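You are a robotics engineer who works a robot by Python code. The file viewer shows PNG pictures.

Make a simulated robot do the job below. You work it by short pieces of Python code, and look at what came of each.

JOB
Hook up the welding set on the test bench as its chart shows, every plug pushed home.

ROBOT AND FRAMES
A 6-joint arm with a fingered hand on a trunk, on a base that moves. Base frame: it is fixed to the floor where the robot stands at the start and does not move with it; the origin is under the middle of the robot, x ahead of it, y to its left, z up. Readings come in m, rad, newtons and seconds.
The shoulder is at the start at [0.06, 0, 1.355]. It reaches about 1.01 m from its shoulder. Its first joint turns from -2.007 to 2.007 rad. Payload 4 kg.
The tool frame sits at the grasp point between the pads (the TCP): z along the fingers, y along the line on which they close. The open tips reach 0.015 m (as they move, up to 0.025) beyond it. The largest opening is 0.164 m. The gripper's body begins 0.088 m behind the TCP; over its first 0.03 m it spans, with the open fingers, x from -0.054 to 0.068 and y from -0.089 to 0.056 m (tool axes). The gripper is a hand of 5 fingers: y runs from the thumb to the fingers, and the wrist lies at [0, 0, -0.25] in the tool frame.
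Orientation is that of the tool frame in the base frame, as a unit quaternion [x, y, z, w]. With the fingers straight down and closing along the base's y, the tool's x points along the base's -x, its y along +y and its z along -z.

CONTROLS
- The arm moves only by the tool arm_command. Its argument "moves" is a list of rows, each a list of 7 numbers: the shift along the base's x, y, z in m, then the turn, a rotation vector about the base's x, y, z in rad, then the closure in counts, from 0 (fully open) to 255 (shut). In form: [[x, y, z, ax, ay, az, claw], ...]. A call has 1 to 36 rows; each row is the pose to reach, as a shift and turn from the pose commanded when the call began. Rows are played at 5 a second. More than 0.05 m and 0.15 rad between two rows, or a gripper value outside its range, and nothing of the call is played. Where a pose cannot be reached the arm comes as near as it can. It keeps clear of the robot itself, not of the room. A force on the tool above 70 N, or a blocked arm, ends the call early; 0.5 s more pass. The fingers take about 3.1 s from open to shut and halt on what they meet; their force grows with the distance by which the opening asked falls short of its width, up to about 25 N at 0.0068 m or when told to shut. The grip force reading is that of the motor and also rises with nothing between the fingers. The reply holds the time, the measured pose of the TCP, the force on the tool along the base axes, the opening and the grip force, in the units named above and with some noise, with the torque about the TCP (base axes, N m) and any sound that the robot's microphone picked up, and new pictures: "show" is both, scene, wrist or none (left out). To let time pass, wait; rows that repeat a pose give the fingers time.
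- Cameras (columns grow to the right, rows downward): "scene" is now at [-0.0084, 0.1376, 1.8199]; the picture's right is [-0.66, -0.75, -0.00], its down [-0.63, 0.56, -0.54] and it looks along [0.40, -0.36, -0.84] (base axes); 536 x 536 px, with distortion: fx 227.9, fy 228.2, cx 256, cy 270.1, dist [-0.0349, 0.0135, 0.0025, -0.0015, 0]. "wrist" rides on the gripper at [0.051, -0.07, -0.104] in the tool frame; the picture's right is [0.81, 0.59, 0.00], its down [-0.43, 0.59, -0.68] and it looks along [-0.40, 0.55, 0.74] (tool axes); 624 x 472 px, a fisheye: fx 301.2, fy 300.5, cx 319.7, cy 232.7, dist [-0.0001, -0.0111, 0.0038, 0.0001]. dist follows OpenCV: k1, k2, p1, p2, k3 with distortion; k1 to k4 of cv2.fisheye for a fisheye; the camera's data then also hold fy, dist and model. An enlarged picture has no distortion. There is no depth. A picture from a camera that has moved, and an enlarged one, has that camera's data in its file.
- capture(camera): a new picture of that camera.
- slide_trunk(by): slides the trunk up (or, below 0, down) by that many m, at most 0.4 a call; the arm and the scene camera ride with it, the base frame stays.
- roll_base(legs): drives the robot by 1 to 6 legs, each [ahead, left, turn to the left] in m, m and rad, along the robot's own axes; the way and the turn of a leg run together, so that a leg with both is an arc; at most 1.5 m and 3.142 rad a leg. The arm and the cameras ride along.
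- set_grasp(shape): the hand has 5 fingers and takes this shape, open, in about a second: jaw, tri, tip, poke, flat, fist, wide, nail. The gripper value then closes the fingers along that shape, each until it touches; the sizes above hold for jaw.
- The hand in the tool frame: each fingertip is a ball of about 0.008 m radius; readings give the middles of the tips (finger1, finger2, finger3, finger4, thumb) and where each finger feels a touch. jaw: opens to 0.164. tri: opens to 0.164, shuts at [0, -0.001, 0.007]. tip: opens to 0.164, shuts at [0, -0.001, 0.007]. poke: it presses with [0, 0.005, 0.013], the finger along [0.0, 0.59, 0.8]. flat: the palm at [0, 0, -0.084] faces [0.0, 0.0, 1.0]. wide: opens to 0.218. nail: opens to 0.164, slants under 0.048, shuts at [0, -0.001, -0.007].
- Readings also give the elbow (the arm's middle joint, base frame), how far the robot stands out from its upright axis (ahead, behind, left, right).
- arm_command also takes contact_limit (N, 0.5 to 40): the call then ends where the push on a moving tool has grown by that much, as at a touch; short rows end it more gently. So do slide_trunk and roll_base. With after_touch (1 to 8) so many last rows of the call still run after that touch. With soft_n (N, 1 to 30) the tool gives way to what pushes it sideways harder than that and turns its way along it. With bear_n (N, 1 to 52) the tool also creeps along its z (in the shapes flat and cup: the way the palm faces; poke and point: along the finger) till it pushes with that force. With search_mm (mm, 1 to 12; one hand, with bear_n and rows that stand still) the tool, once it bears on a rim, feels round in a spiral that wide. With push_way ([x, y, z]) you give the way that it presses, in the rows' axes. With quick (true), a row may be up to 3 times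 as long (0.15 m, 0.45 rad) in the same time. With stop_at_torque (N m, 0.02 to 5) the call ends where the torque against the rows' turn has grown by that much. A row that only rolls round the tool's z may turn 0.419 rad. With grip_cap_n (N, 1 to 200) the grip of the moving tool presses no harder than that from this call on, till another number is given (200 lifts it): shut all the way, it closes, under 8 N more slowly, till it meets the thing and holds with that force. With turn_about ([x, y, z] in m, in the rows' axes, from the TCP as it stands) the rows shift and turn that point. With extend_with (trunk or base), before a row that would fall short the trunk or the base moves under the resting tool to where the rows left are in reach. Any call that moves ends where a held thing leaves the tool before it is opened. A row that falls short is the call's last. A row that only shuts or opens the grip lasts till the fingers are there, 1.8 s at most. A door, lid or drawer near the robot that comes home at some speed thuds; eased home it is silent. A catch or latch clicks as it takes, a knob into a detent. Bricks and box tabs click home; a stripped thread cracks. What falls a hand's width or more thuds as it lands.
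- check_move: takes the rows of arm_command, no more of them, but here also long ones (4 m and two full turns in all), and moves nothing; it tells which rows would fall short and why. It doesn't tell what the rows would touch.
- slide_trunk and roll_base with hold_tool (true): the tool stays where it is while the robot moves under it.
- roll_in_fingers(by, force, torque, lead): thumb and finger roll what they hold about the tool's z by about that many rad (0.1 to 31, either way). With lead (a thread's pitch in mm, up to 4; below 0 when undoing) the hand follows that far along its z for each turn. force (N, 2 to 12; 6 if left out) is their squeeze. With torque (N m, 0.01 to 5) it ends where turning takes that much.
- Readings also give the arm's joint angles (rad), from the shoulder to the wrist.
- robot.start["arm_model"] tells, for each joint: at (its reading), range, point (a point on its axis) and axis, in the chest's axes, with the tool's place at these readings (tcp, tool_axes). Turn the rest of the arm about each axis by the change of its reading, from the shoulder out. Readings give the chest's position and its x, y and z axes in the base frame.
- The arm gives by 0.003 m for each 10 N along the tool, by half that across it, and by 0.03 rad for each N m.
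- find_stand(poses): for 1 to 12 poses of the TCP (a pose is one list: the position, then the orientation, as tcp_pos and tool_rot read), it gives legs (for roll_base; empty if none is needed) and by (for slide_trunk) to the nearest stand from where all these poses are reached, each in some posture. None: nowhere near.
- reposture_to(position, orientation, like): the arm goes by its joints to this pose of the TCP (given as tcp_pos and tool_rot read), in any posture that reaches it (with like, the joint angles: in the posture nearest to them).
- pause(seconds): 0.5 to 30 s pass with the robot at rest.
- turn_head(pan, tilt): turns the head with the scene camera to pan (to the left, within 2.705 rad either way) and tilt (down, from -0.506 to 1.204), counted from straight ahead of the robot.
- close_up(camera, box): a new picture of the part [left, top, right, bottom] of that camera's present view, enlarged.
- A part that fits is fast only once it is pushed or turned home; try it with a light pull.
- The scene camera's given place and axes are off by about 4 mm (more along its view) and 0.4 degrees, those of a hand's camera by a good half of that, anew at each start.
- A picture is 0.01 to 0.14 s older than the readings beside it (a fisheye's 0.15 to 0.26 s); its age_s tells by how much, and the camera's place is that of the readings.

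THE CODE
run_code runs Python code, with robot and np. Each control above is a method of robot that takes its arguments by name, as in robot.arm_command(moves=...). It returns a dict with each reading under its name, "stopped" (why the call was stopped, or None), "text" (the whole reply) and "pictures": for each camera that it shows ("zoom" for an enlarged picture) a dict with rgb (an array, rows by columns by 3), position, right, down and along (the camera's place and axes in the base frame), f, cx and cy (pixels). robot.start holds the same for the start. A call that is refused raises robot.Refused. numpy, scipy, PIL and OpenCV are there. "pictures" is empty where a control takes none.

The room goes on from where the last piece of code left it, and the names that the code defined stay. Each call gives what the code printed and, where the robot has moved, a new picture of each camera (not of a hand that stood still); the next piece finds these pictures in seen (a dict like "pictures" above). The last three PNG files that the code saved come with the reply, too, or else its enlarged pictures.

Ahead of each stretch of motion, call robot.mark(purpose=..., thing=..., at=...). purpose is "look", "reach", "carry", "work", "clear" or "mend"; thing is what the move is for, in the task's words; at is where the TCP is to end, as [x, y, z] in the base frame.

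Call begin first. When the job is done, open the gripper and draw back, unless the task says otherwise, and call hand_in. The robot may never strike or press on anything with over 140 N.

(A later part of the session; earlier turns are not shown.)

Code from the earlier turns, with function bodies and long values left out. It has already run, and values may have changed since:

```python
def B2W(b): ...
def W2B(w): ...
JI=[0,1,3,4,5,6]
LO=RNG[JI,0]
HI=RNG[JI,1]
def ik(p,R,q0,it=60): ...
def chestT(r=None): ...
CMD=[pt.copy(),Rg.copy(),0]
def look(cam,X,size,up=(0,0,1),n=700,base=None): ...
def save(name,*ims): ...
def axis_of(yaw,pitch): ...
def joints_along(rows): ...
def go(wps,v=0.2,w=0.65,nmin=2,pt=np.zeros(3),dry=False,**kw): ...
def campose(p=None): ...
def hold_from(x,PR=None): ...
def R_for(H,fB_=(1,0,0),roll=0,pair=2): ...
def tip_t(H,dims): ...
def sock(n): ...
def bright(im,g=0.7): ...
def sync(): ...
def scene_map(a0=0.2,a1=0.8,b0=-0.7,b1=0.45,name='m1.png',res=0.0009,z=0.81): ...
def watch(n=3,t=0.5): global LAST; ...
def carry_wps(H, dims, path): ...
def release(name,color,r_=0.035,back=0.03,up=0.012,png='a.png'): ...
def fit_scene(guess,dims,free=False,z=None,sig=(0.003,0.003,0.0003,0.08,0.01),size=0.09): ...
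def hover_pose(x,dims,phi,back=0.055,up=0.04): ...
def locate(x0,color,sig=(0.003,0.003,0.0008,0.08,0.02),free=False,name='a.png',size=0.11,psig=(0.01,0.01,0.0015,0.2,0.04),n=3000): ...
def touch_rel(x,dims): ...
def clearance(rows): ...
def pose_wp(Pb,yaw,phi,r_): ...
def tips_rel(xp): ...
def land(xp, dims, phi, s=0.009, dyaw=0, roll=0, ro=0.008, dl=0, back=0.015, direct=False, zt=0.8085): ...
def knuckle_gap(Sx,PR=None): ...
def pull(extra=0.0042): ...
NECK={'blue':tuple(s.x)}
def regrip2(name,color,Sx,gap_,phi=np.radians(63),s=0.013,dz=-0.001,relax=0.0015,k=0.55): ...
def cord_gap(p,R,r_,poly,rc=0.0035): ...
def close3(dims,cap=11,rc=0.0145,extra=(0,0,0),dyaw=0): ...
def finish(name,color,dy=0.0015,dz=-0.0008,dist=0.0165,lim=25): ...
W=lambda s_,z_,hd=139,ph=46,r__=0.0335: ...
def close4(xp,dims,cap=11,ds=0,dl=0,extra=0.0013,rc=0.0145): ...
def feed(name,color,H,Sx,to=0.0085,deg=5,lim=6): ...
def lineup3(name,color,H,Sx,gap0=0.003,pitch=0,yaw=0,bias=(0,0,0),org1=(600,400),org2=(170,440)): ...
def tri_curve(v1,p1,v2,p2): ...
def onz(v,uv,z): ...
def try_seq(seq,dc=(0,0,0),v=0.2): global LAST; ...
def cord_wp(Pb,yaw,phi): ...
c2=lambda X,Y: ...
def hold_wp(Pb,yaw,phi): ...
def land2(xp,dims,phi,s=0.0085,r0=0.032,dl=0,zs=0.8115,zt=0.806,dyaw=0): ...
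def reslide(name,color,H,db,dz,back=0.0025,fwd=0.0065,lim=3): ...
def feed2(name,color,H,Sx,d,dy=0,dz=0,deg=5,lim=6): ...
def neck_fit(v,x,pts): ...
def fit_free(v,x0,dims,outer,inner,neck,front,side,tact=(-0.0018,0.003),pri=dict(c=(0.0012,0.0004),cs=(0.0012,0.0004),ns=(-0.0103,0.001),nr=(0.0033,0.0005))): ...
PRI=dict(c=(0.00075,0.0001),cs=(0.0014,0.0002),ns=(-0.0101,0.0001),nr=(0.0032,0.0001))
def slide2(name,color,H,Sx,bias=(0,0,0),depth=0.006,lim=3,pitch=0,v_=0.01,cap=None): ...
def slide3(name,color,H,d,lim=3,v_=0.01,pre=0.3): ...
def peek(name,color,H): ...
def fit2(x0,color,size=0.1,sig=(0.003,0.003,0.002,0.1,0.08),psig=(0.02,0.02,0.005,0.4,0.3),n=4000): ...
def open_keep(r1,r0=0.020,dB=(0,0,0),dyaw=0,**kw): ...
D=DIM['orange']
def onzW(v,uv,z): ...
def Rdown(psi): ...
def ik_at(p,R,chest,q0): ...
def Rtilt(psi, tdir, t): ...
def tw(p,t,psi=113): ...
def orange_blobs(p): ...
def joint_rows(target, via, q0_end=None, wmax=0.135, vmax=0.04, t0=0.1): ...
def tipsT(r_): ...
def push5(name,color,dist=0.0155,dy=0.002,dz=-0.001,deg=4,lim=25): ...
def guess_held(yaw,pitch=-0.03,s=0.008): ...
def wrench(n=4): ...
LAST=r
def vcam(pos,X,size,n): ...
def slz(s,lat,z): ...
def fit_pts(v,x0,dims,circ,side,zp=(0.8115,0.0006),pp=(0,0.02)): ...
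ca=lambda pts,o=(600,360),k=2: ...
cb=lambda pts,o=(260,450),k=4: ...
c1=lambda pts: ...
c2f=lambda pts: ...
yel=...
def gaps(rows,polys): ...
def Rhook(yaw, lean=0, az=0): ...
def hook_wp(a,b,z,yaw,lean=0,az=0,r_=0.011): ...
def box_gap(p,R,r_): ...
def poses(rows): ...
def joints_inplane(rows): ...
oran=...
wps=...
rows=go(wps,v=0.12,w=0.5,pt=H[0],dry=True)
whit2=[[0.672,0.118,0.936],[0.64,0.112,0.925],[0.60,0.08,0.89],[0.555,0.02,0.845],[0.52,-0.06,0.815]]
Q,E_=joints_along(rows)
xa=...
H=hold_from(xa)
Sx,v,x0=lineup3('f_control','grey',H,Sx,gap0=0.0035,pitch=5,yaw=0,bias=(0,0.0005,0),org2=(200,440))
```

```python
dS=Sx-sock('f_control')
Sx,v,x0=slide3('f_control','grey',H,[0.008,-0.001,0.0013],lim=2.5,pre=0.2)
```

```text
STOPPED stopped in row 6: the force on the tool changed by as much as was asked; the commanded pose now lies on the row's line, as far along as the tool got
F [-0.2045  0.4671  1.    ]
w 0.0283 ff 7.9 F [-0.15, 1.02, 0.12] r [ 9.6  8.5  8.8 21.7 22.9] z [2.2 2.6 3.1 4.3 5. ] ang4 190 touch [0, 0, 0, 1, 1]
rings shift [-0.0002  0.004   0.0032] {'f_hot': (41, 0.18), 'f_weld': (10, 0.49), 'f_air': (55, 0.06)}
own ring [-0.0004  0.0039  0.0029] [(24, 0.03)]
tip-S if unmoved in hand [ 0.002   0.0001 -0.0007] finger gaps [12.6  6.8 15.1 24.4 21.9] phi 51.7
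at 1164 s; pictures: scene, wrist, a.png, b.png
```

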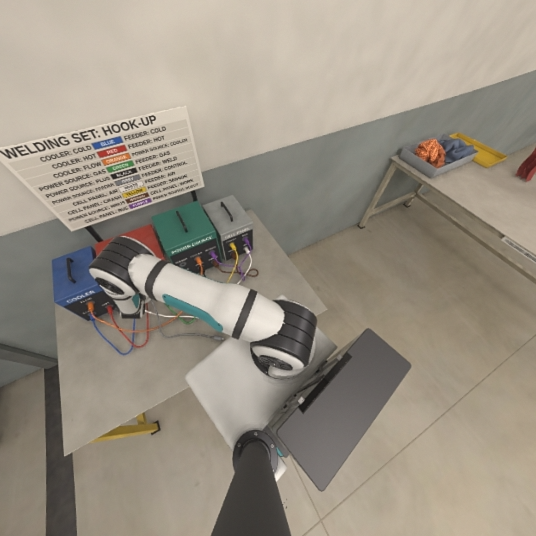

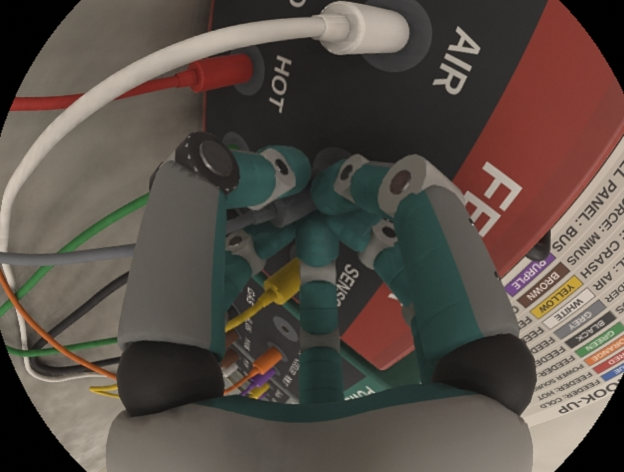

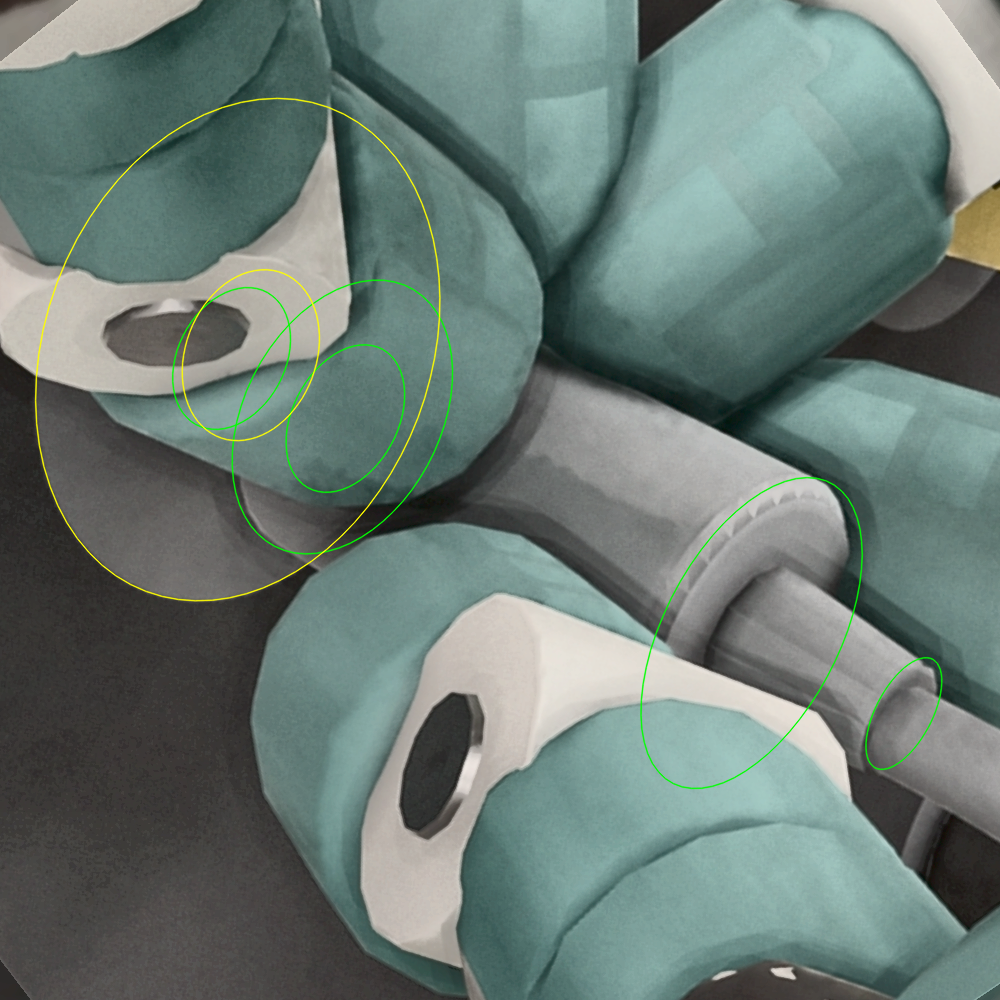

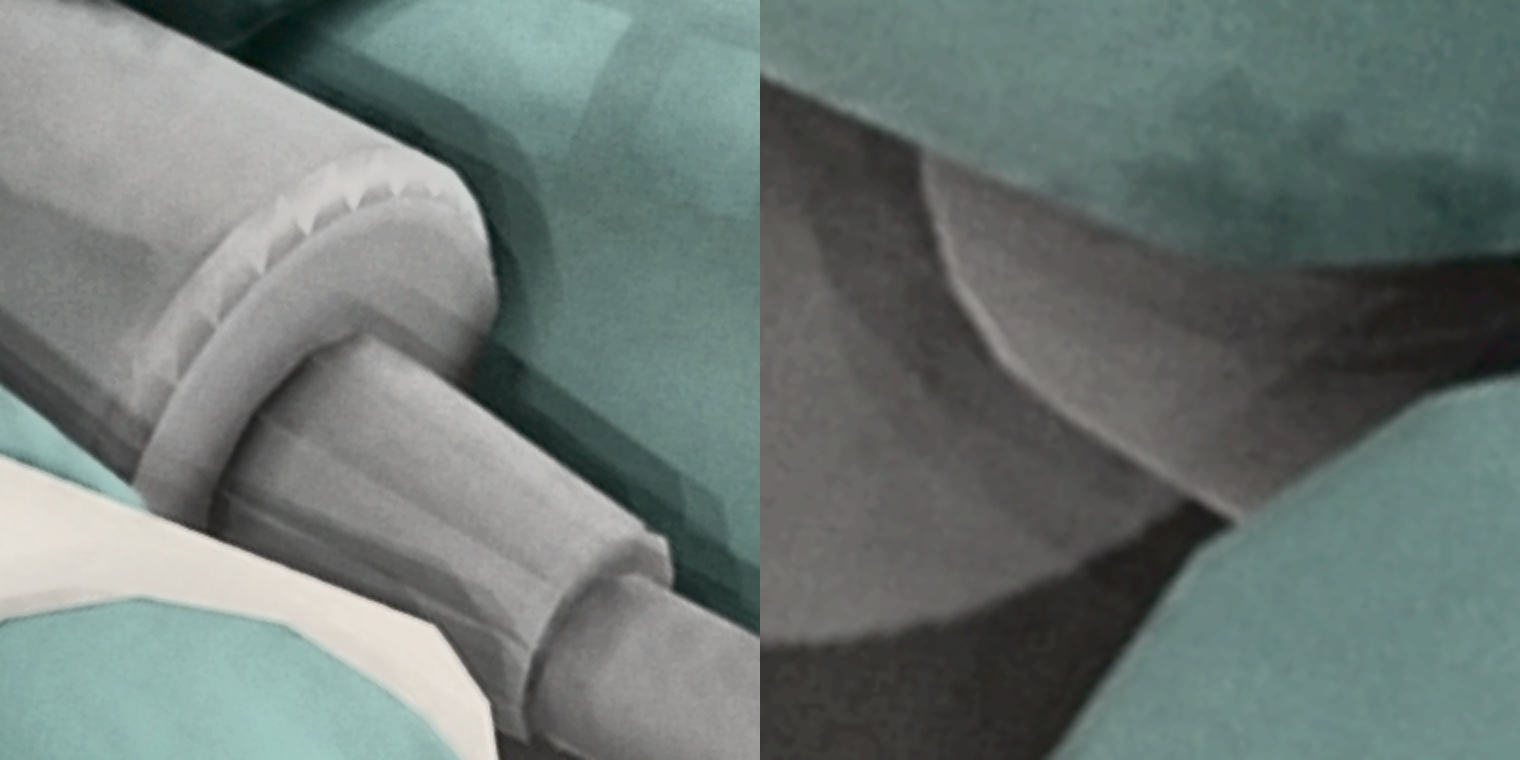

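```python
Sx,g=feed2('f_control','grey',H,Sx,0.0047,0.0012,0.0025,deg=6);print(g,W2B(LAST['mean force']))
```

```text
w 0.029 ff 11.2 F [-2.57, 1.02, -0.86] r [ 9.3  7.7  7.9 21.7 22.9] z [1.9 2.2 2.  4.3 5. ] ang4 190 touch [0, 0, 0, 1, 1]
rings shift [-0.0003  0.0039  0.0025] {'f_hot': (36, 0.16), 'f_weld': (10, 0.1), 'f_air': (55, 0.05)}
own ring [-0.0004  0.0039  0.0024] [(22, 0.02)]
gaps [12.3  8.2 14.9 21.5 18.9] phi 57.19191344180113 rear-S [-0.0404  0.0004 -0.0032]
0.00636916715774441 [-2.7286  0.4476 -0.86  ]
at 1167 s; pictures: scene, wrist, b.png
```

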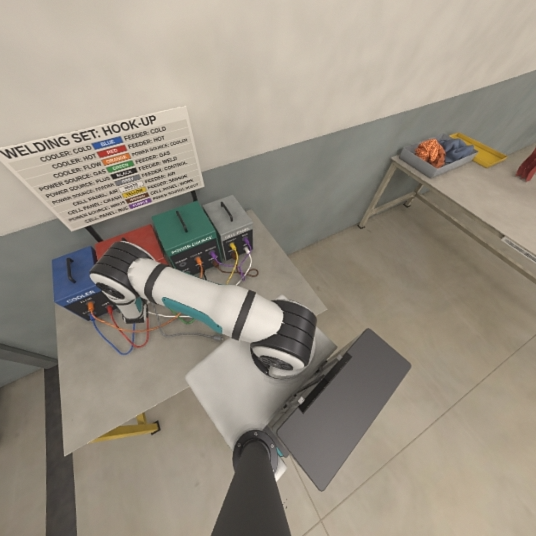

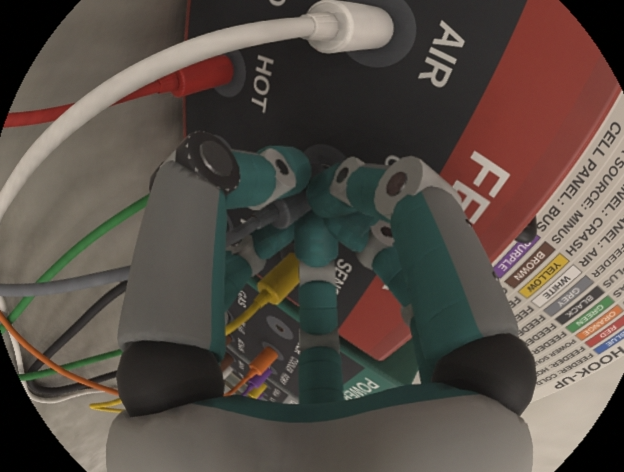

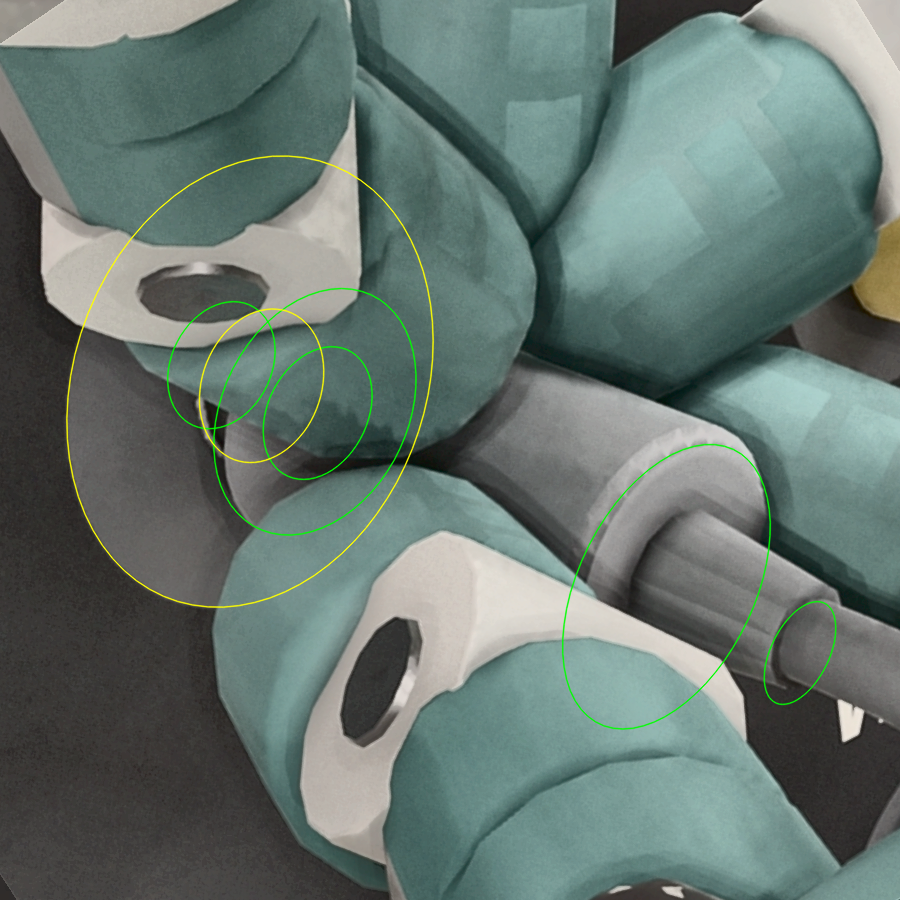

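```python
regrip2('f_control','grey',Sx,0.0068,phi=np.radians(65),relax=0.002,dz=-0.0005);print(W2B(LAST['mean force']))
```

```text
w 0.0189 ff 24.8 F [1.06, 0.57, 4.83] r [ 7.7 10.5 15.6 23.8 12.4] z [5.9 4.9 4.4 5.3 3.7] ang4 197 touch [1, 1, 1, 1, 1]
tips (s,l,u) [[16.1, 7.4, 3.9], [19.0, -1.1, 12.5], [16.4, -14.8, 8.0], [6.7, -14.3, -14.4], [9.3, 7.6, -5.2]]
touch (s,l,u) [[17.1, 2.6, 2.1], [23.0, -1.8, 7.0], [17.6, -11.8, 4.6], [5.8, -11.7, -11.2], [10.9, 3.8, -4.3]]
[0.9138 0.7832 4.83  ]
at 1170 s; pictures: scene, wrist, a.png
```

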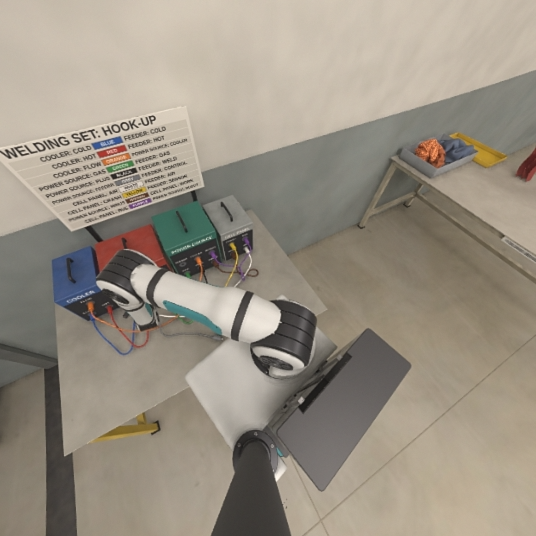

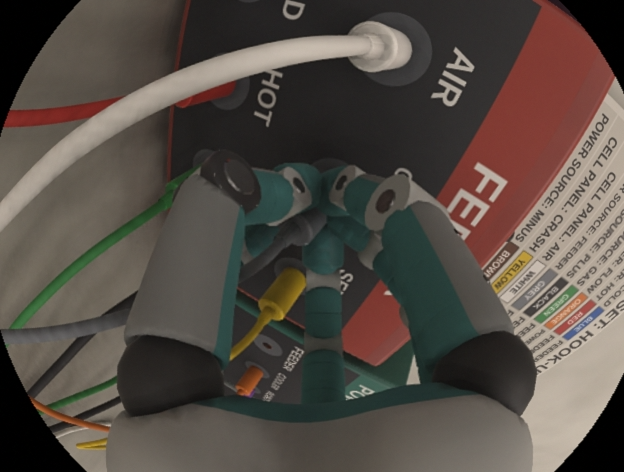

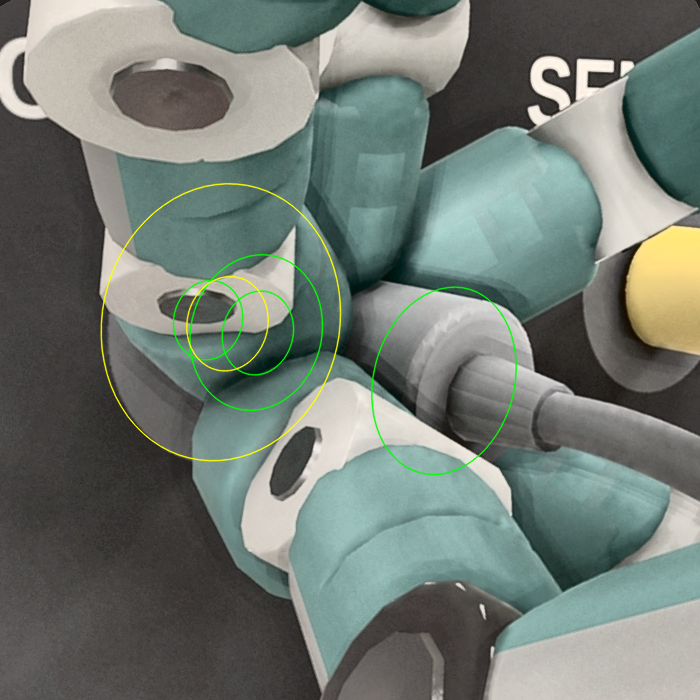

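```python
ok=push5('f_control','grey',dist=0.016,dy=0.002,dz=0.0012,deg=4);watch(1)
```

```text
>> heard: snap
push F [-12.9409  -0.2702   6.5   ] advanced [ 0.008   0.0023 -0.0008] snap
w 0.019 ff 25.3 F [-13.27, 1.48, 6.6] r [ 6.3  9.6 16.7 23.8 12.4] z [6.  3.5 4.9 5.3 3.7] ang4 197 touch [1, 1, 1, 1, 1]
at 1173 s; pictures: scene, wrist
```

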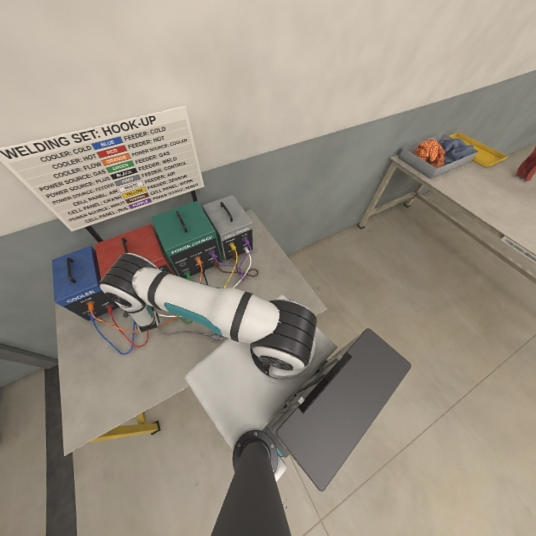

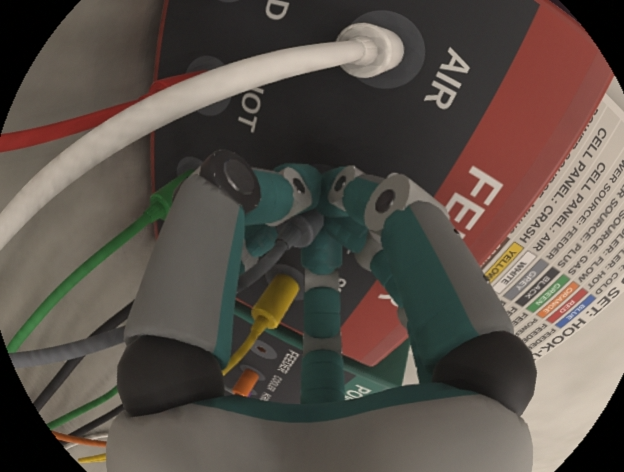

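```python
pull(0.0042);watch(1)
release('f_control','grey',r_=0.035)
v=look('wrist',B2W(sock('f_sensor')+dS+[-0.02,0,0]),0.08,n=700);save('b.png',bright(v['rgb'],0.8))
scene_map(0.2,0.75,-0.4,0.2,'c.png',res=0.0007,z=0.807);
```

```text
pull F [4.7747 0.6344 4.3   ]
w 0.0189 ff 25.3 F [4.76, -0.3, 4.24] r [ 6.3  9.6 15.4 23.8 12.4] z [6.  3.5 5.1 5.3 3.7] ang4 197 touch [1, 1, 1, 1, 1]
w 0.0538 ff 0.1 F [-0.07, -0.12, -0.24] r [34.6 34.9 35.2 36.3 35.2] z [6.  7.7 7.2 6.9 7.1] ang4 197 touch []
rings shift [-0.0006  0.0045  0.0021] {'f_hot': (47, 0.18), 'f_air': (56, 0.05), 'f_control': (57, 0.06), 'f_sensor': (40, 0.03)}
n 49 med err mm 0.02
f_control grey front of body minus socket [-0.0037  0.0013 -0.    ] angles [-0.4031  2.8462]
at 1178 s; pictures: scene, wrist, a.png, b.png, c.png
```

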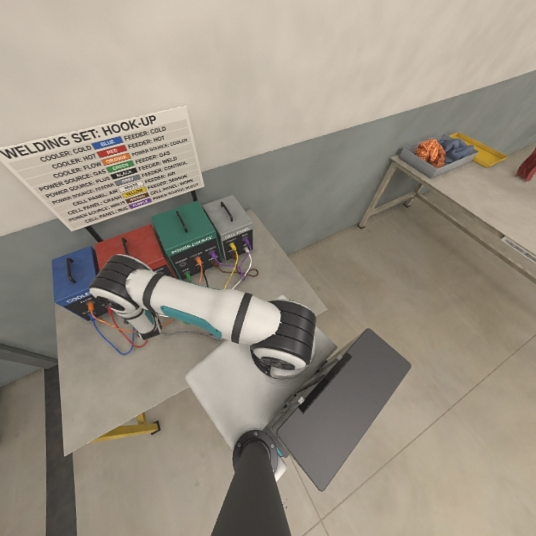

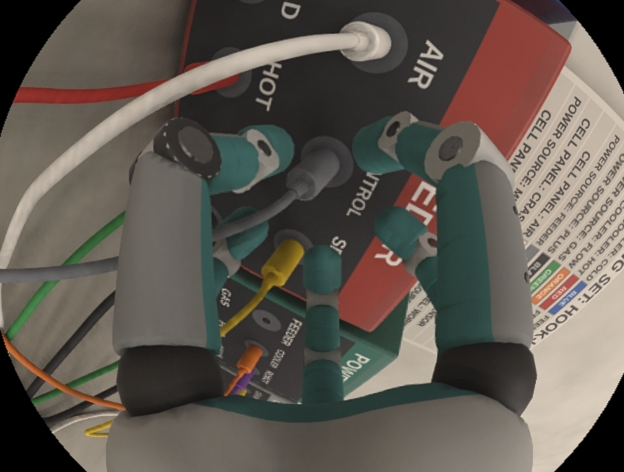

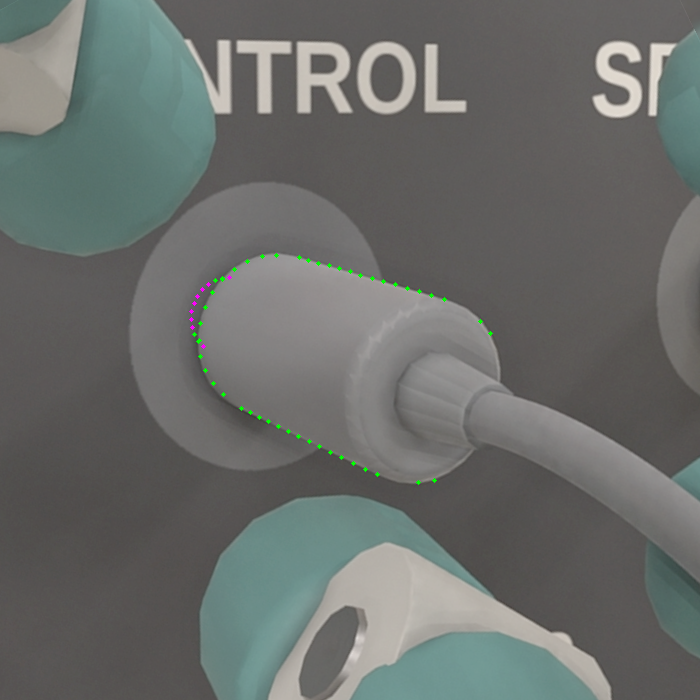

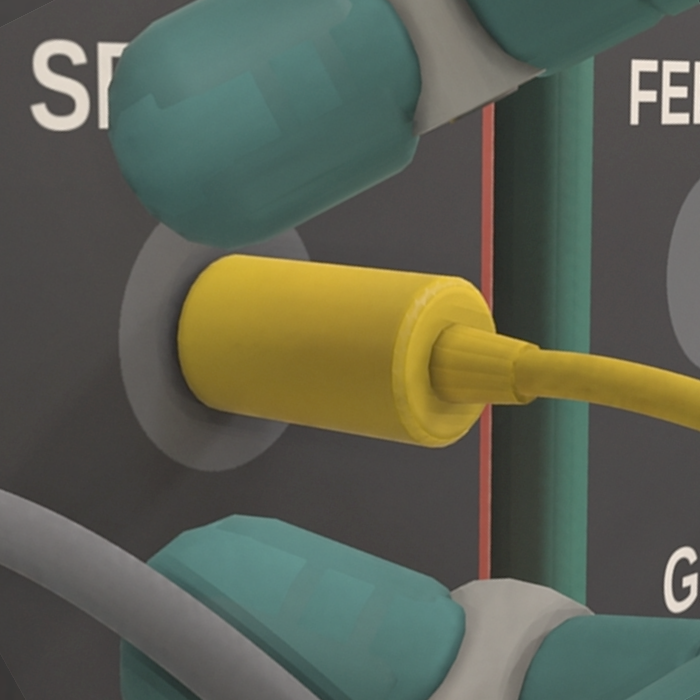

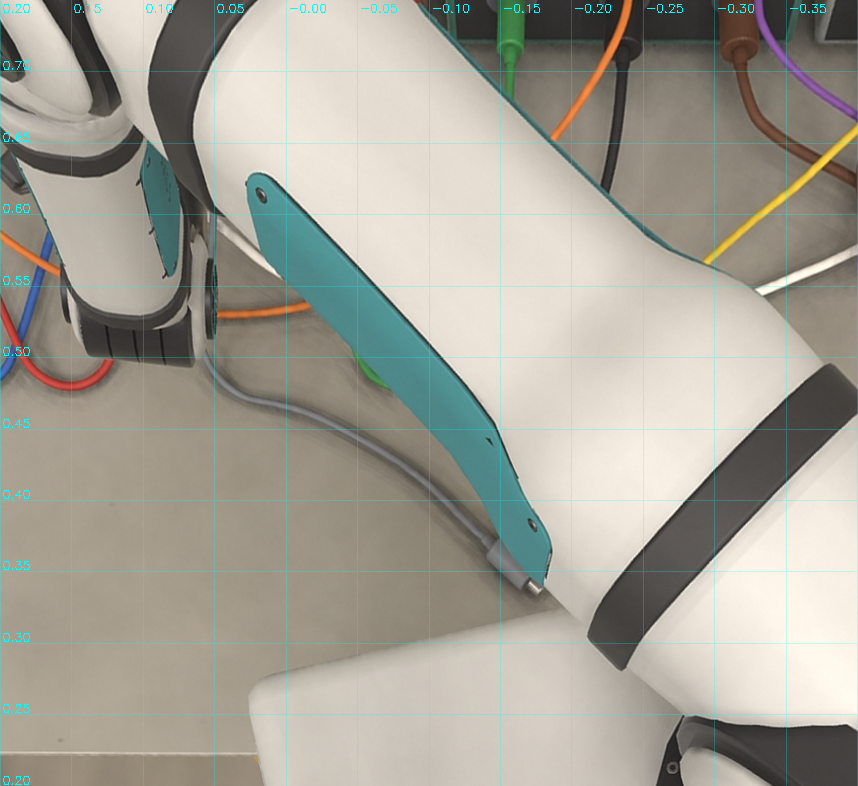

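```python
c,Rc=chestT();xl=np.array([0.367,-0.143,0.8093,np.radians(-135),0])
def chain(pl,q0,c=c):
    q=np.array(q0,float);o=[]
    for g in pl:
        q,e=ik(Rc.T@(g[0]-c),Rc.T@g[1],q);o.append(np.r_[q,e*1000,np.minimum(q-LO,HI-q).min()])
    return np.array(o).round(2)
Sf=sock('ps_feeder')+dS
def seq(hd):return [pose_wp([0.363,-0.147,0.808],hd,46,0.034),pose_wp([0.375,-0.145,0.85],hd+15,46,0.03),pose_wp([0.41,-0.15,0.91],-85,47,0.03),pose_wp([0.47,-0.155,0.95],-50,48,0.03),pose_wp([0.54,-0.155,0.96],-20,49,0.03),pose_wp([0.6,-0.155,0.955],0,50,0.03),pose_wp(Sf+[-0.038,0,0],0,53,0.022),pose_wp(Sf+[-0.032,0,-0.008],0,65,0.016),pose_wp(Sf+[-0.028,0,-0.008],0,69,0.016),pose_wp(Sf+[-0.07,0,0.01],0,69,0.035)]
print(chain(seq(-137),[-0.5,1.4,1.5,-0.15,1.1,-2.6]))
for db in (0.0,0.1,0.15,0.2,0.25):
    print(db);print(chain(seq(-137),[-0.3,1.4,1.5,2.6,-1.1,0.5],c+B2W([0,db,0]))[[0,1,5,6,8]])
print(np.array(LAST['joint angles'])[JI])
```

```text
[[-0.37  1.43  1.54 -0.14  0.97 -2.55  0.    0.44]
 [-0.45  1.32  1.64 -0.29  0.98 -2.59  0.    0.41]
 [-0.59  1.14  1.87 -0.76  0.91 -2.64  0.    0.36]
 [-0.59  1.    2.1  -1.43  0.84 -2.56  0.    0.44]
 [-0.4   0.97  2.21 -2.2   0.88 -2.47  0.    0.36]
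 [-0.18  1.    2.17 -2.75  0.9  -2.5   0.01  0.11]
 [-0.12  1.12  1.94 -2.78  0.85 -2.55  0.    0.09]
 [-0.15  1.27  1.88 -2.78  1.15 -2.51  0.    0.09]
 [-0.15  1.31  1.85 -2.77  1.23 -2.5   0.    0.09]
 [-0.19  1.22  2.02 -2.75  1.29 -2.47  0.    0.12]]
0.0
[[-0.37  1.43  1.54  2.86 -0.98  0.59 51.78  0.  ]
 [-0.45  1.32  1.63  2.85 -0.98  0.55  0.01  0.02]
 [-0.18  1.    2.17  0.39 -0.9   0.64  0.01  0.4 ]
 [-0.12  1.12  1.94  0.37 -0.85  0.59  0.    0.57]
 [-0.15  1.31  1.85  0.37 -1.23  0.64  0.    0.18]]
0.1
[[-0.17  1.4   1.69  2.8  -0.85  0.6   0.    0.06]
 [-0.26  1.29  1.8   2.63 -0.85  0.59  0.    0.23]
 [ 0.11  1.    2.23  0.1  -0.96  0.64  0.01  0.33]
 [ 0.12  1.11  2.    0.1  -0.89  0.63  0.    0.52]
 [ 0.12  1.31  1.91  0.1  -1.29  0.64  0.    0.12]]
0.15
[[-0.05  1.39  1.73  2.67 -0.81  0.62  0.    0.19]
 [-0.14  1.28  1.86  2.5  -0.8   0.62  0.    0.37]
 [ 0.27  1.    2.24 -0.04 -0.97  0.63  0.    0.33]
 [ 0.25  1.11  2.   -0.04 -0.9   0.63  0.    0.52]
 [ 0.26  1.31  1.92 -0.03 -1.3   0.63  0.    0.12]]
0.2
[[ 0.07  1.39  1.76  2.54 -0.79  0.63  0.    0.33]
 [-0.02  1.28  1.9   2.35 -0.78  0.66  0.    0.52]
 [ 0.42  1.    2.22 -0.19 -0.95  0.61  0.    0.35]
 [ 0.38  1.11  1.99 -0.17 -0.89  0.64  0.    0.53]
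 [ 0.4   1.31  1.9  -0.17 -1.28  0.62  0.    0.13]]
0.25
[[ 0.2   1.39  1.77  2.4  -0.79  0.64  0.    0.46]
 [ 0.12  1.27  1.92  2.19 -0.77  0.69  0.    0.65]
 [ 0.57  1.    2.19 -0.33 -0.92  0.61  0.    0.38]
 [ 0.51  1.12  1.96 -0.3  -0.86  0.66  0.    0.55]
 [ 0.53  1.32  1.87 -0.3  -1.25  0.62  0.    0.16]]
[-0.574  1.335  1.614  0.855 -1.082  0.478]
at 1178 s; pictures: none, as the robot has not moved
```

```python
x,dm,im=fit_scene((0.357,-0.157,-135),D);save('a.png',im);x=x+np.array([-0.002,0.002,0,0,0]);print(x[:3],np.degrees(x[3]))
xl=x if np.linalg.norm(x[:2]-xl[:2])<0.01 else xl
grey1=[[0.672,0.041,0.936],[0.63,0.045,0.92],[0.57,0.05,0.875],[0.50,0.045,0.82],[0.47,0.02,0.803],[0.44,-0.06,0.803]]
yel3=[[0.672,-0.037,0.936],[0.635,-0.045,0.92],[0.58,-0.09,0.88],[0.52,-0.17,0.835],[0.495,-0.22,0.82],[0.54,-0.31,0.845],[0.60,-0.385,0.895]]
sync();P0=CMD[0].copy()
hp=hover_pose(xl,D,np.radians(46),back=0.04,up=0.04)
rowsB=joint_rows(hp,[(0.16,P0+B2W([-0.04,-0.002,0.035])),(0.5,B2W([0.50,-0.03,0.985])),(0.8,B2W([0.41,-0.105,0.92]))],q0_end=[-0.42,1.35,1.5,-0.15,1.0,-2.6],t0=0.08)
print([box_gap(*p_)[0] for p_ in poses(rowsB)]);print(gaps(rowsB,[grey1,yel3,whit2,oran]));print(clearance(rowsB).min(0))
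print(robot.check_move(moves=rowsB.tolist())['text'][:200])
Q,E_=joints_inplane(rowsB);print(Q[::2].round(2),E_.max())
g=pose_wp(xl[:3]+[-0.004,-0.004,-0.001],np.degrees(xl[3]),46,0.034);print(cord_gap(g[0],g[1],0.034,yel3),cord_gap(g[0],g[1],0.034,oran))
```

```text
n 34 med err mm 0.13
[ 0.365  -0.1418  0.8093] -128.95066032861106
n 79 from [-0.58  1.34  1.61  0.86 -1.08  0.47] to [-0.44  1.34  1.54 -0.19  1.06 -2.58]
[26.5, 28.6, 31.5, 34.4, 37.3, 40.4, 43.5, 46.0, 48.6, 51.5, 54.5, 57.7, 61.1, 64.7, 68.5, 72.6, 75.7, 78.8, 82.1, 85.5, 88.3, 91.4, 94.6, 98.0, 101.5, 105.2, 109.0, 112.9, 116.9, 120.4, 123.7, 127.2, 130.8, 134.5, 138.4, 142.4, 146.6, 150.9, 155.3, 159.8, 164.5, 167.7, 169.0, 170.3, 171.9, 173.5, 175.4, 177.4, 179.6, 181.9, 184.5, 187.2, 190.0, 193.1, 192.4, 188.2, 184.0, 180.0, 176.0, 172.2, 168.7, 165.4, 162.3, 159.5, 157.1, 154.9, 153.1, 151.7, 150.8, 150.3, 150.2, 150.4, 150.9, 151.7, 152.8, 154.3, 156.0, 157.7, 158.4]
[(7.2, 36.0, 4.1, 78.6), (6.4, 38.9, 7.0, 81.6), (6.6, 42.8, 10.8, 85.6), (8.0, 45.3, 14.8, 89.8), (10.3, 47.0, 18.6, 94.0), (13.4, 48.7, 22.5, 96.5), (16.7, 50.6, 26.1, 97.6), (18.6, 51.4, 30.8, 99.3), (20.7, 52.5, 35.3, 101.3), (22.7, 53.8, 39.4, 103.3), (24.8, 55.3, 43.4, 105.5), (26.7, 56.6, 47.3, 107.4), (28.8, 57.8, 50.8, 109.2), (31.1, 58.8, 54.2, 110.9), (33.9, 59.9, 57.6, 112.3), (37.0, 61.2, 60.5, 112.1), (40.4, 62.6, 63.0, 112.3), (44.1, 64.0, 65.2, 112.8), (48.2, 65.0, 67.6, 113.6), (52.5, 66.0, 70.2, 114.7), (57.0, 67.0, 73.0, 115.2), (61.9, 68.3, 76.2, 115.4), (66.9, 69.9, 79.5, 115.4), (70.6, 71.6, 82.9, 115.0), (73.8, 73.5, 86.4, 114.9), (77.3, 75.6, 90.0, 113.7), (80.5, 77.8, 93.7, 112.2), (83.2, 79.9, 97.5, 111.1), (86.1, 82.1, 101.4, 110.2), (89.1, 84.2, 105.4, 109.7), (92.3, 86.3, 108.5, 108.7), (95.6, 88.3, 111.0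, 107.7), (98.5, 90.3, 113.6, 107.1), (101.2, 92.3, 116.4, 106.7), (103.9, 94.2, 119.3, 106.6), (106.6, 96.0, 122.3, 106.7), (109.3, 97.9, 125.3, 107.0), (111.9, 99.6, 128.5, 107.5), (114.6, 101.2, 130.4, 108.1), (117.2, 102.8, 131.5, 108.7), (119.7, 104.1, 132.4, 109.2), (122.1, 105.1, 133.2, 109.4), (124.3, 105.8, 133.8, 109.4), (126.5, 106.3, 134.3, 108.2), (128.6, 106.5, 134.4, 105.9), (130.7, 106.6, 133.8, 103.5), (132.6, 106.4, 133.1, 101.0), (134.4, 106.1, 132.4, 98.4), (135.9, 105.4, 131.8, 95.8), (137.1, 104.3, 129.9, 93.3), (138.4, 103.4, 127.5, 90.9), (134.0, 102.6, 125.1, 88.6), (129.5, 101.9, 122.7, 86.5), (125.1, 101.3, 120.3, 84.8), (120.8, 101.0, 118.0, 83.3), (116.8, 100.8, 115.8, 81.2), (112.5, 100.6, 113.9, 79.3), (107.7, 99.9, 112.0, 77.8), (103.1, 99.1, 109.3, 76.5), (98.7, 99.0, 107.2, 75.9), (94.6, 99.4, 105.5, 75.5), (90.9, 100.5, 104.2, 75.0), (87.5, 100.1, 103.5, 74.5), (84.4, 97.7, 102.8, 74.1), (81.6, 95.1, 102.0, 73.3), (78.9, 91.5, 101.4, 72.7), (75.4, 88.1, 100.4, 72.5), (72.3, 84.9, 100.0, 72.7), (69.7, 82.1, 100.2, 73.1), (67.6, 79.8, 101.0, 70.5), (66.1, 78.1, 102.3, 68.4), (64.8, 77.0, 101.9, 66.4), (63.8, 76.6, 97.1, 64.9), (63.1, 76.9, 92.7, 63.8), (62.7, 78.0, 88.7, 63.0), (62.9, 71.3, 85.1, 58.5), (63.6, 64.1, 82.2, 52.0), (59.9, 59.1, 80.4, 47.0), (57.6, 57.2, 79.7, 45.0)]
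[0.0378 0.025 ]
Traceback (most recent call last):
  File "code565", line 9, in <module>
    print(robot.check_move(moves=rowsB.tolist())['text'][:200])
          ~~~~~~~~~~~~~~~~^^^^^^^^^^^^^^^^^^^^^^
Refused: the rows must be a list of 1 to 36 entries
at 1178 s; pictures: a.png
```

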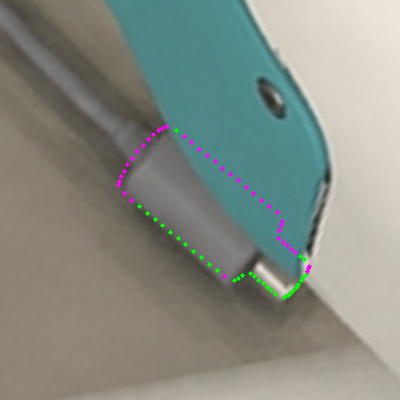

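```python
g=pose_wp(xl[:3]+[-0.004,-0.004,-0.001],-131,46,0.034)
robot.mark(purpose='reach',thing='second grey plug',at=[float(c) for c in g[0]])
d=B2W([0,0.125,0]);th=LAST['robot x, y, heading'][2] if 'robot x, y, heading' in LAST else 0.005
leg=[float(d[0]*np.cos(th)+d[1]*np.sin(th)),float(-d[0]*np.sin(th)+d[1]*np.cos(th)),0.0];print(leg)
Pb4=campose()[0]
LAST=robot.roll_base(legs=[leg],hold_tool=True);print(LAST['stopped'],LAST['text'][-420:])
watch(1);sync();print('tool drift',W2B(CMD[0]-Pb4),np.array(LAST['joint angles'])[JI],W2B(chestT()[0]))
x,dm,im=fit_scene((0.355,-0.156,-130),D);save('a.png',im);x=x+np.array([-0.002,0.002,0,0,0]);print(x[:3],np.degrees(x[3]))
```

```text
[0.027308186603129794, 0.12198058429294657, 0.0]
None ], [-0.0006, -0.0352, 0.0071]]
joint angles: [-0.347, 1.293, 0.0, 1.85, 0.565, -1.215, 0.632]
elbow: [0.3864, -0.0613, 1.4468]
trunk travel left (down, up): [-0.915, 0.075]
robot x, y, heading: [-0.0001, -0.1851, 0.003]
stands out: [0.685, 0.348, 0.315, 0.316]
chest position: [-0.0002, -0.1816, 1.3865]
chest axes: [[1.0, 0.0085, -0.0015], [-0.0085, 1.0, -0.0018], [0.0015, 0.0018, 1.0]]
head pan, tilt: [-0.724, 1.002]
w 0.0538 ff 0.1 F [0.14, 0.08, -0.23] r [34.6 34.9 35.2 35.2 35.2] z [6.  7.7 7.2 7.  7.1] ang4 199 touch []
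tool drift [-0.0019  0.0018 -0.0014] [-0.347  1.293  1.848  0.567 -1.213  0.632] [ 0.039  -0.1778  1.3865]
n 2 med err mm 0.00
[ 0.3645 -0.1414  0.8093] -127.33268125079371
at 1182 s; pictures: scene, wrist, a.png
```

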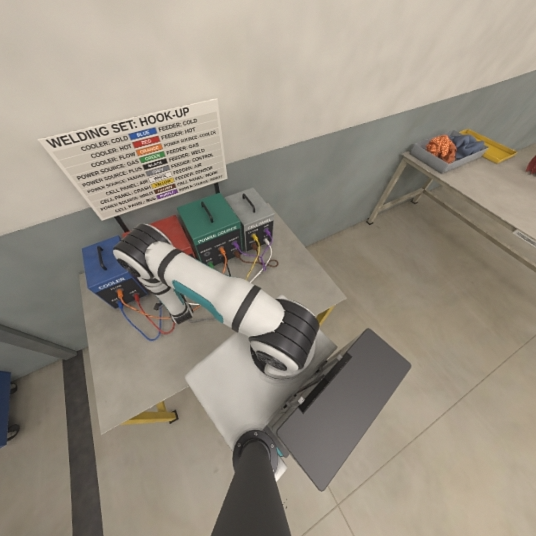

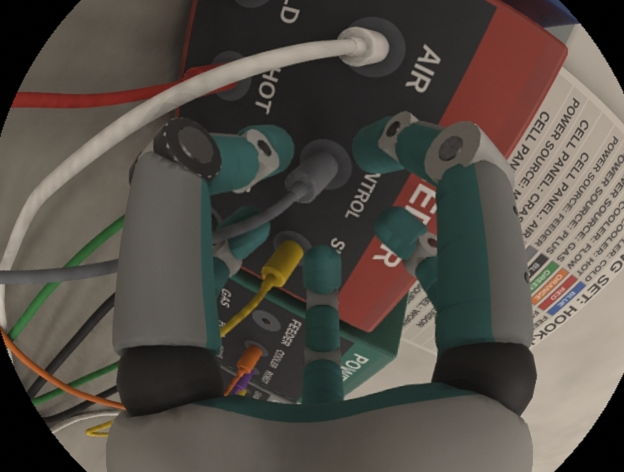

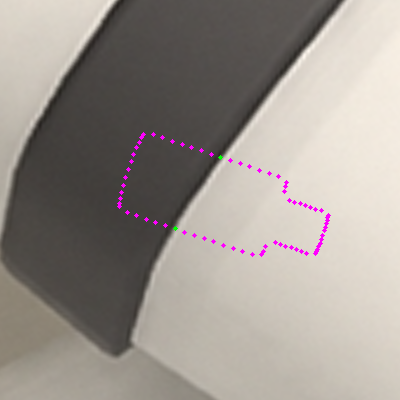

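```python
xl=np.array([0.366,-0.1425,0.8093,np.radians(-131),0])
hp=hover_pose(xl,D,np.radians(46),back=0.04,up=0.04)
wps=[pose_wp([0.61,0.04,0.96],-8,62,0.036),pose_wp([0.52,-0.01,0.975],-50,50,0.037),pose_wp([0.43,-0.085,0.93],-105,46,0.037),hp]
rows=go(wps,v=0.2,w=0.65,dry=True);print([box_gap(*p_)[0] for p_ in poses(rows)][:6]);print(np.array(gaps(rows,[grey1,yel3,whit2,oran])).T.round(0));print(clearance(rows).min(0))
Q,E_=joints_along(rows);print(Q[::3].round(2));print(robot.check_move(moves=rows.tolist())['text'][:100])
print(cord_gap(g[0],g[1],0.034,yel3),cord_gap(g[0],g[1],0.034,oran))
```

```text
rows 20 maxerr 9.753239096111138e-06 margins [1.4101 1.2824 0.5351 0.1255 0.2268 2.371 ] min|q6| 0.8965813929870566 end [-0.1842  1.2909  1.7341  2.7368 -0.9058  0.5636]
[36.1, 55.8, 76.2, 93.5, 105.5, 114.8]
[[  8.  26.  40.  51.  62.  72.  82.  90.  99. 106. 110. 112. 116. 117. 119. 112.  96.  78.  65.  60.]
 [ 45.  61.  73.  83.  93. 102. 105. 104. 107. 112. 114. 114. 114. 112. 111. 105.  91.  74.  61.  56.]
 [ 13.  38.  53.  66.  77.  87.  96. 104. 111. 117. 121. 122. 122. 120. 117. 112. 101.  86.  80.  80.]
 [ 89. 101. 106. 110. 117. 122. 121. 120. 119. 118. 111. 103.  97.  91.  86.  82.  69.  59.  52.  43.]]
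[0.0378 0.0346]
[[-0.37  1.25  1.9   0.62 -1.19  0.63]
 [-0.51  1.05  2.03  1.1  -1.    0.59]
 [-0.54  0.98  2.01  1.59 -0.91  0.46]
 [-0.52  0.97  1.96  1.99 -0.92  0.39]
 [-0.44  1.02  1.91  2.29 -0.95  0.43]
 [-0.33  1.09  1.87  2.53 -0.95  0.48]
 [-0.2   1.27  1.75  2.72 -0.91  0.56]]
every row is in reach
fingertips at the last pose, as now bent (base frame): [[0.354, -0.238, 0.88],
(np.float64(40.4), 'cam') (np.float64(39.3), 'cam')
at 1182 s; pictures: scene, wrist
```

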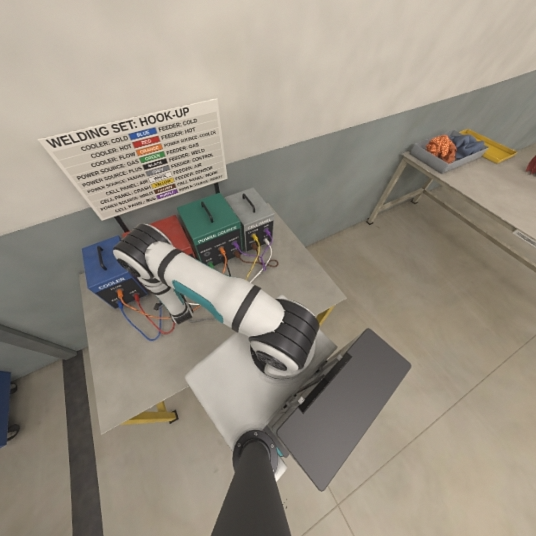

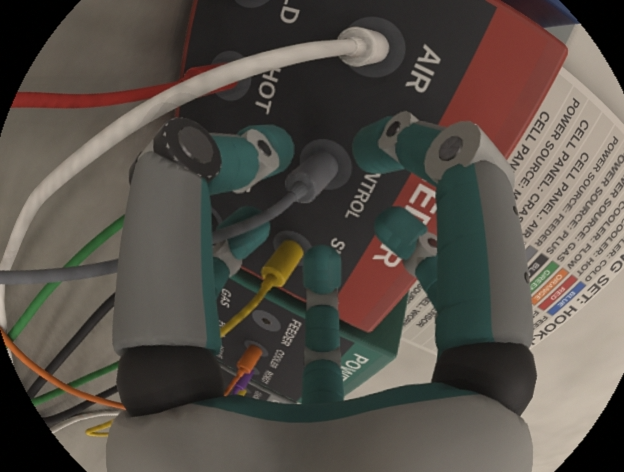

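```python
r=go(wps,v=0.2,w=0.65,quiet=True,grip_cap_n=200);print(r['stopped']);watch(1)
xp,v=locate(np.r_[xl[:2]+[0.002,0.002],0.8115,xl[3],0],'grey',sig=(.005,.005,.0003,.1,.01),psig=(.01,.01,.0004,.3,.02))
```

```text
None
w 0.0556 ff 0.0 F [0.05, -0.15, -0.37] r [35.5 35.7 35.4 35.2 35.2] z [6.4 6.9 6.8 8.3 7.1] ang4 198 touch []
n 49 med err mm 0.04
grey [ 0.3713 -0.1439  0.8116] [-132.6935   -0.0116] [0.0093 0.034  0.005  0.0115]
at 1187 s; pictures: scene, wrist, a.png
```

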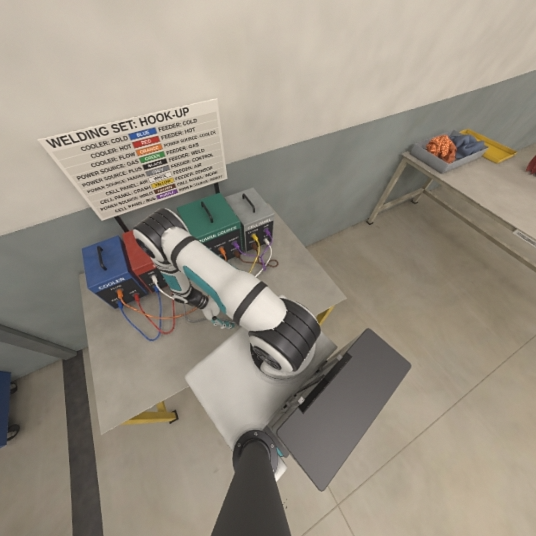

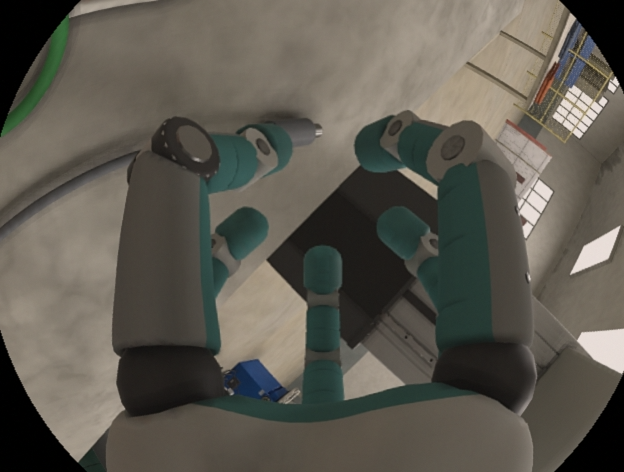

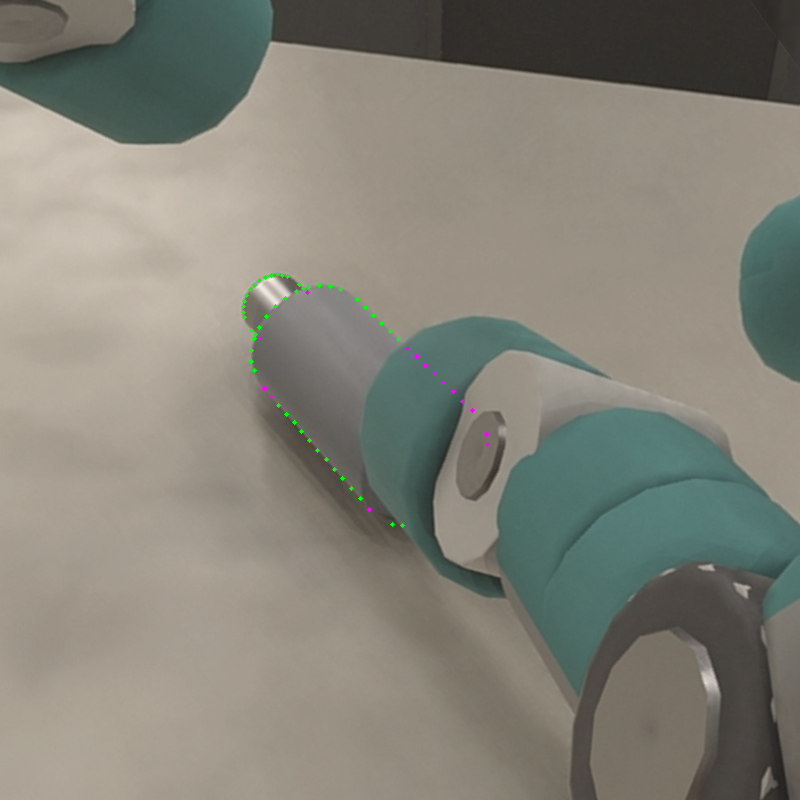

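```python
land(xp,D,np.radians(46),s=0.009,ro=0.005,zt=0.8075)
watch(1)
xq,v=locate(np.r_[xp[:2]+[-0.002,-0.002],0.8105,xp[3],0],'grey',size=0.09,sig=(.003,.003,.0005,.1,.01),psig=(.01,.01,.0008,.3,.02));tips_rel(xq)
```

```text
STOPPED stopped in row 4: the force on the tool changed by as much as was asked; the commanded pose now lies on the row's line, as far along as the tool got
tips (s,l,z) [[5.4, -22.8, 807.8], [5.8, 15.0, 807.8]] r [33.1 32.5 32.1 32.9 32.5] F [0.3, 0.1, 0.7] touch z [None, None, None, None, np.float64(799.9)]
w 0.0497 ff 0.0 F [0.0, -0.4, 0.31] r [33.1 32.5 32.1 32.9 32.1] z [6.  6.8 6.6 7.5 5.6] ang4 199 touch [0, 0, 0, 0, 1]
n 49 med err mm 0.04
grey [ 0.3683 -0.1441  0.8108] [-132.5504   -0.1523] [0.0093 0.034  0.005  0.0115]
tips (s,l,z) [[3.4, -20.8, 807.8], [2.6, 16.9, 809.6]] r [33.1 32.5 32.1 32.9 32.1] F [0.0, 0.0, 0.5] touch z [None, None, None, None, np.float64(799.5)]
at 1190 s; pictures: scene, wrist, a.png
```

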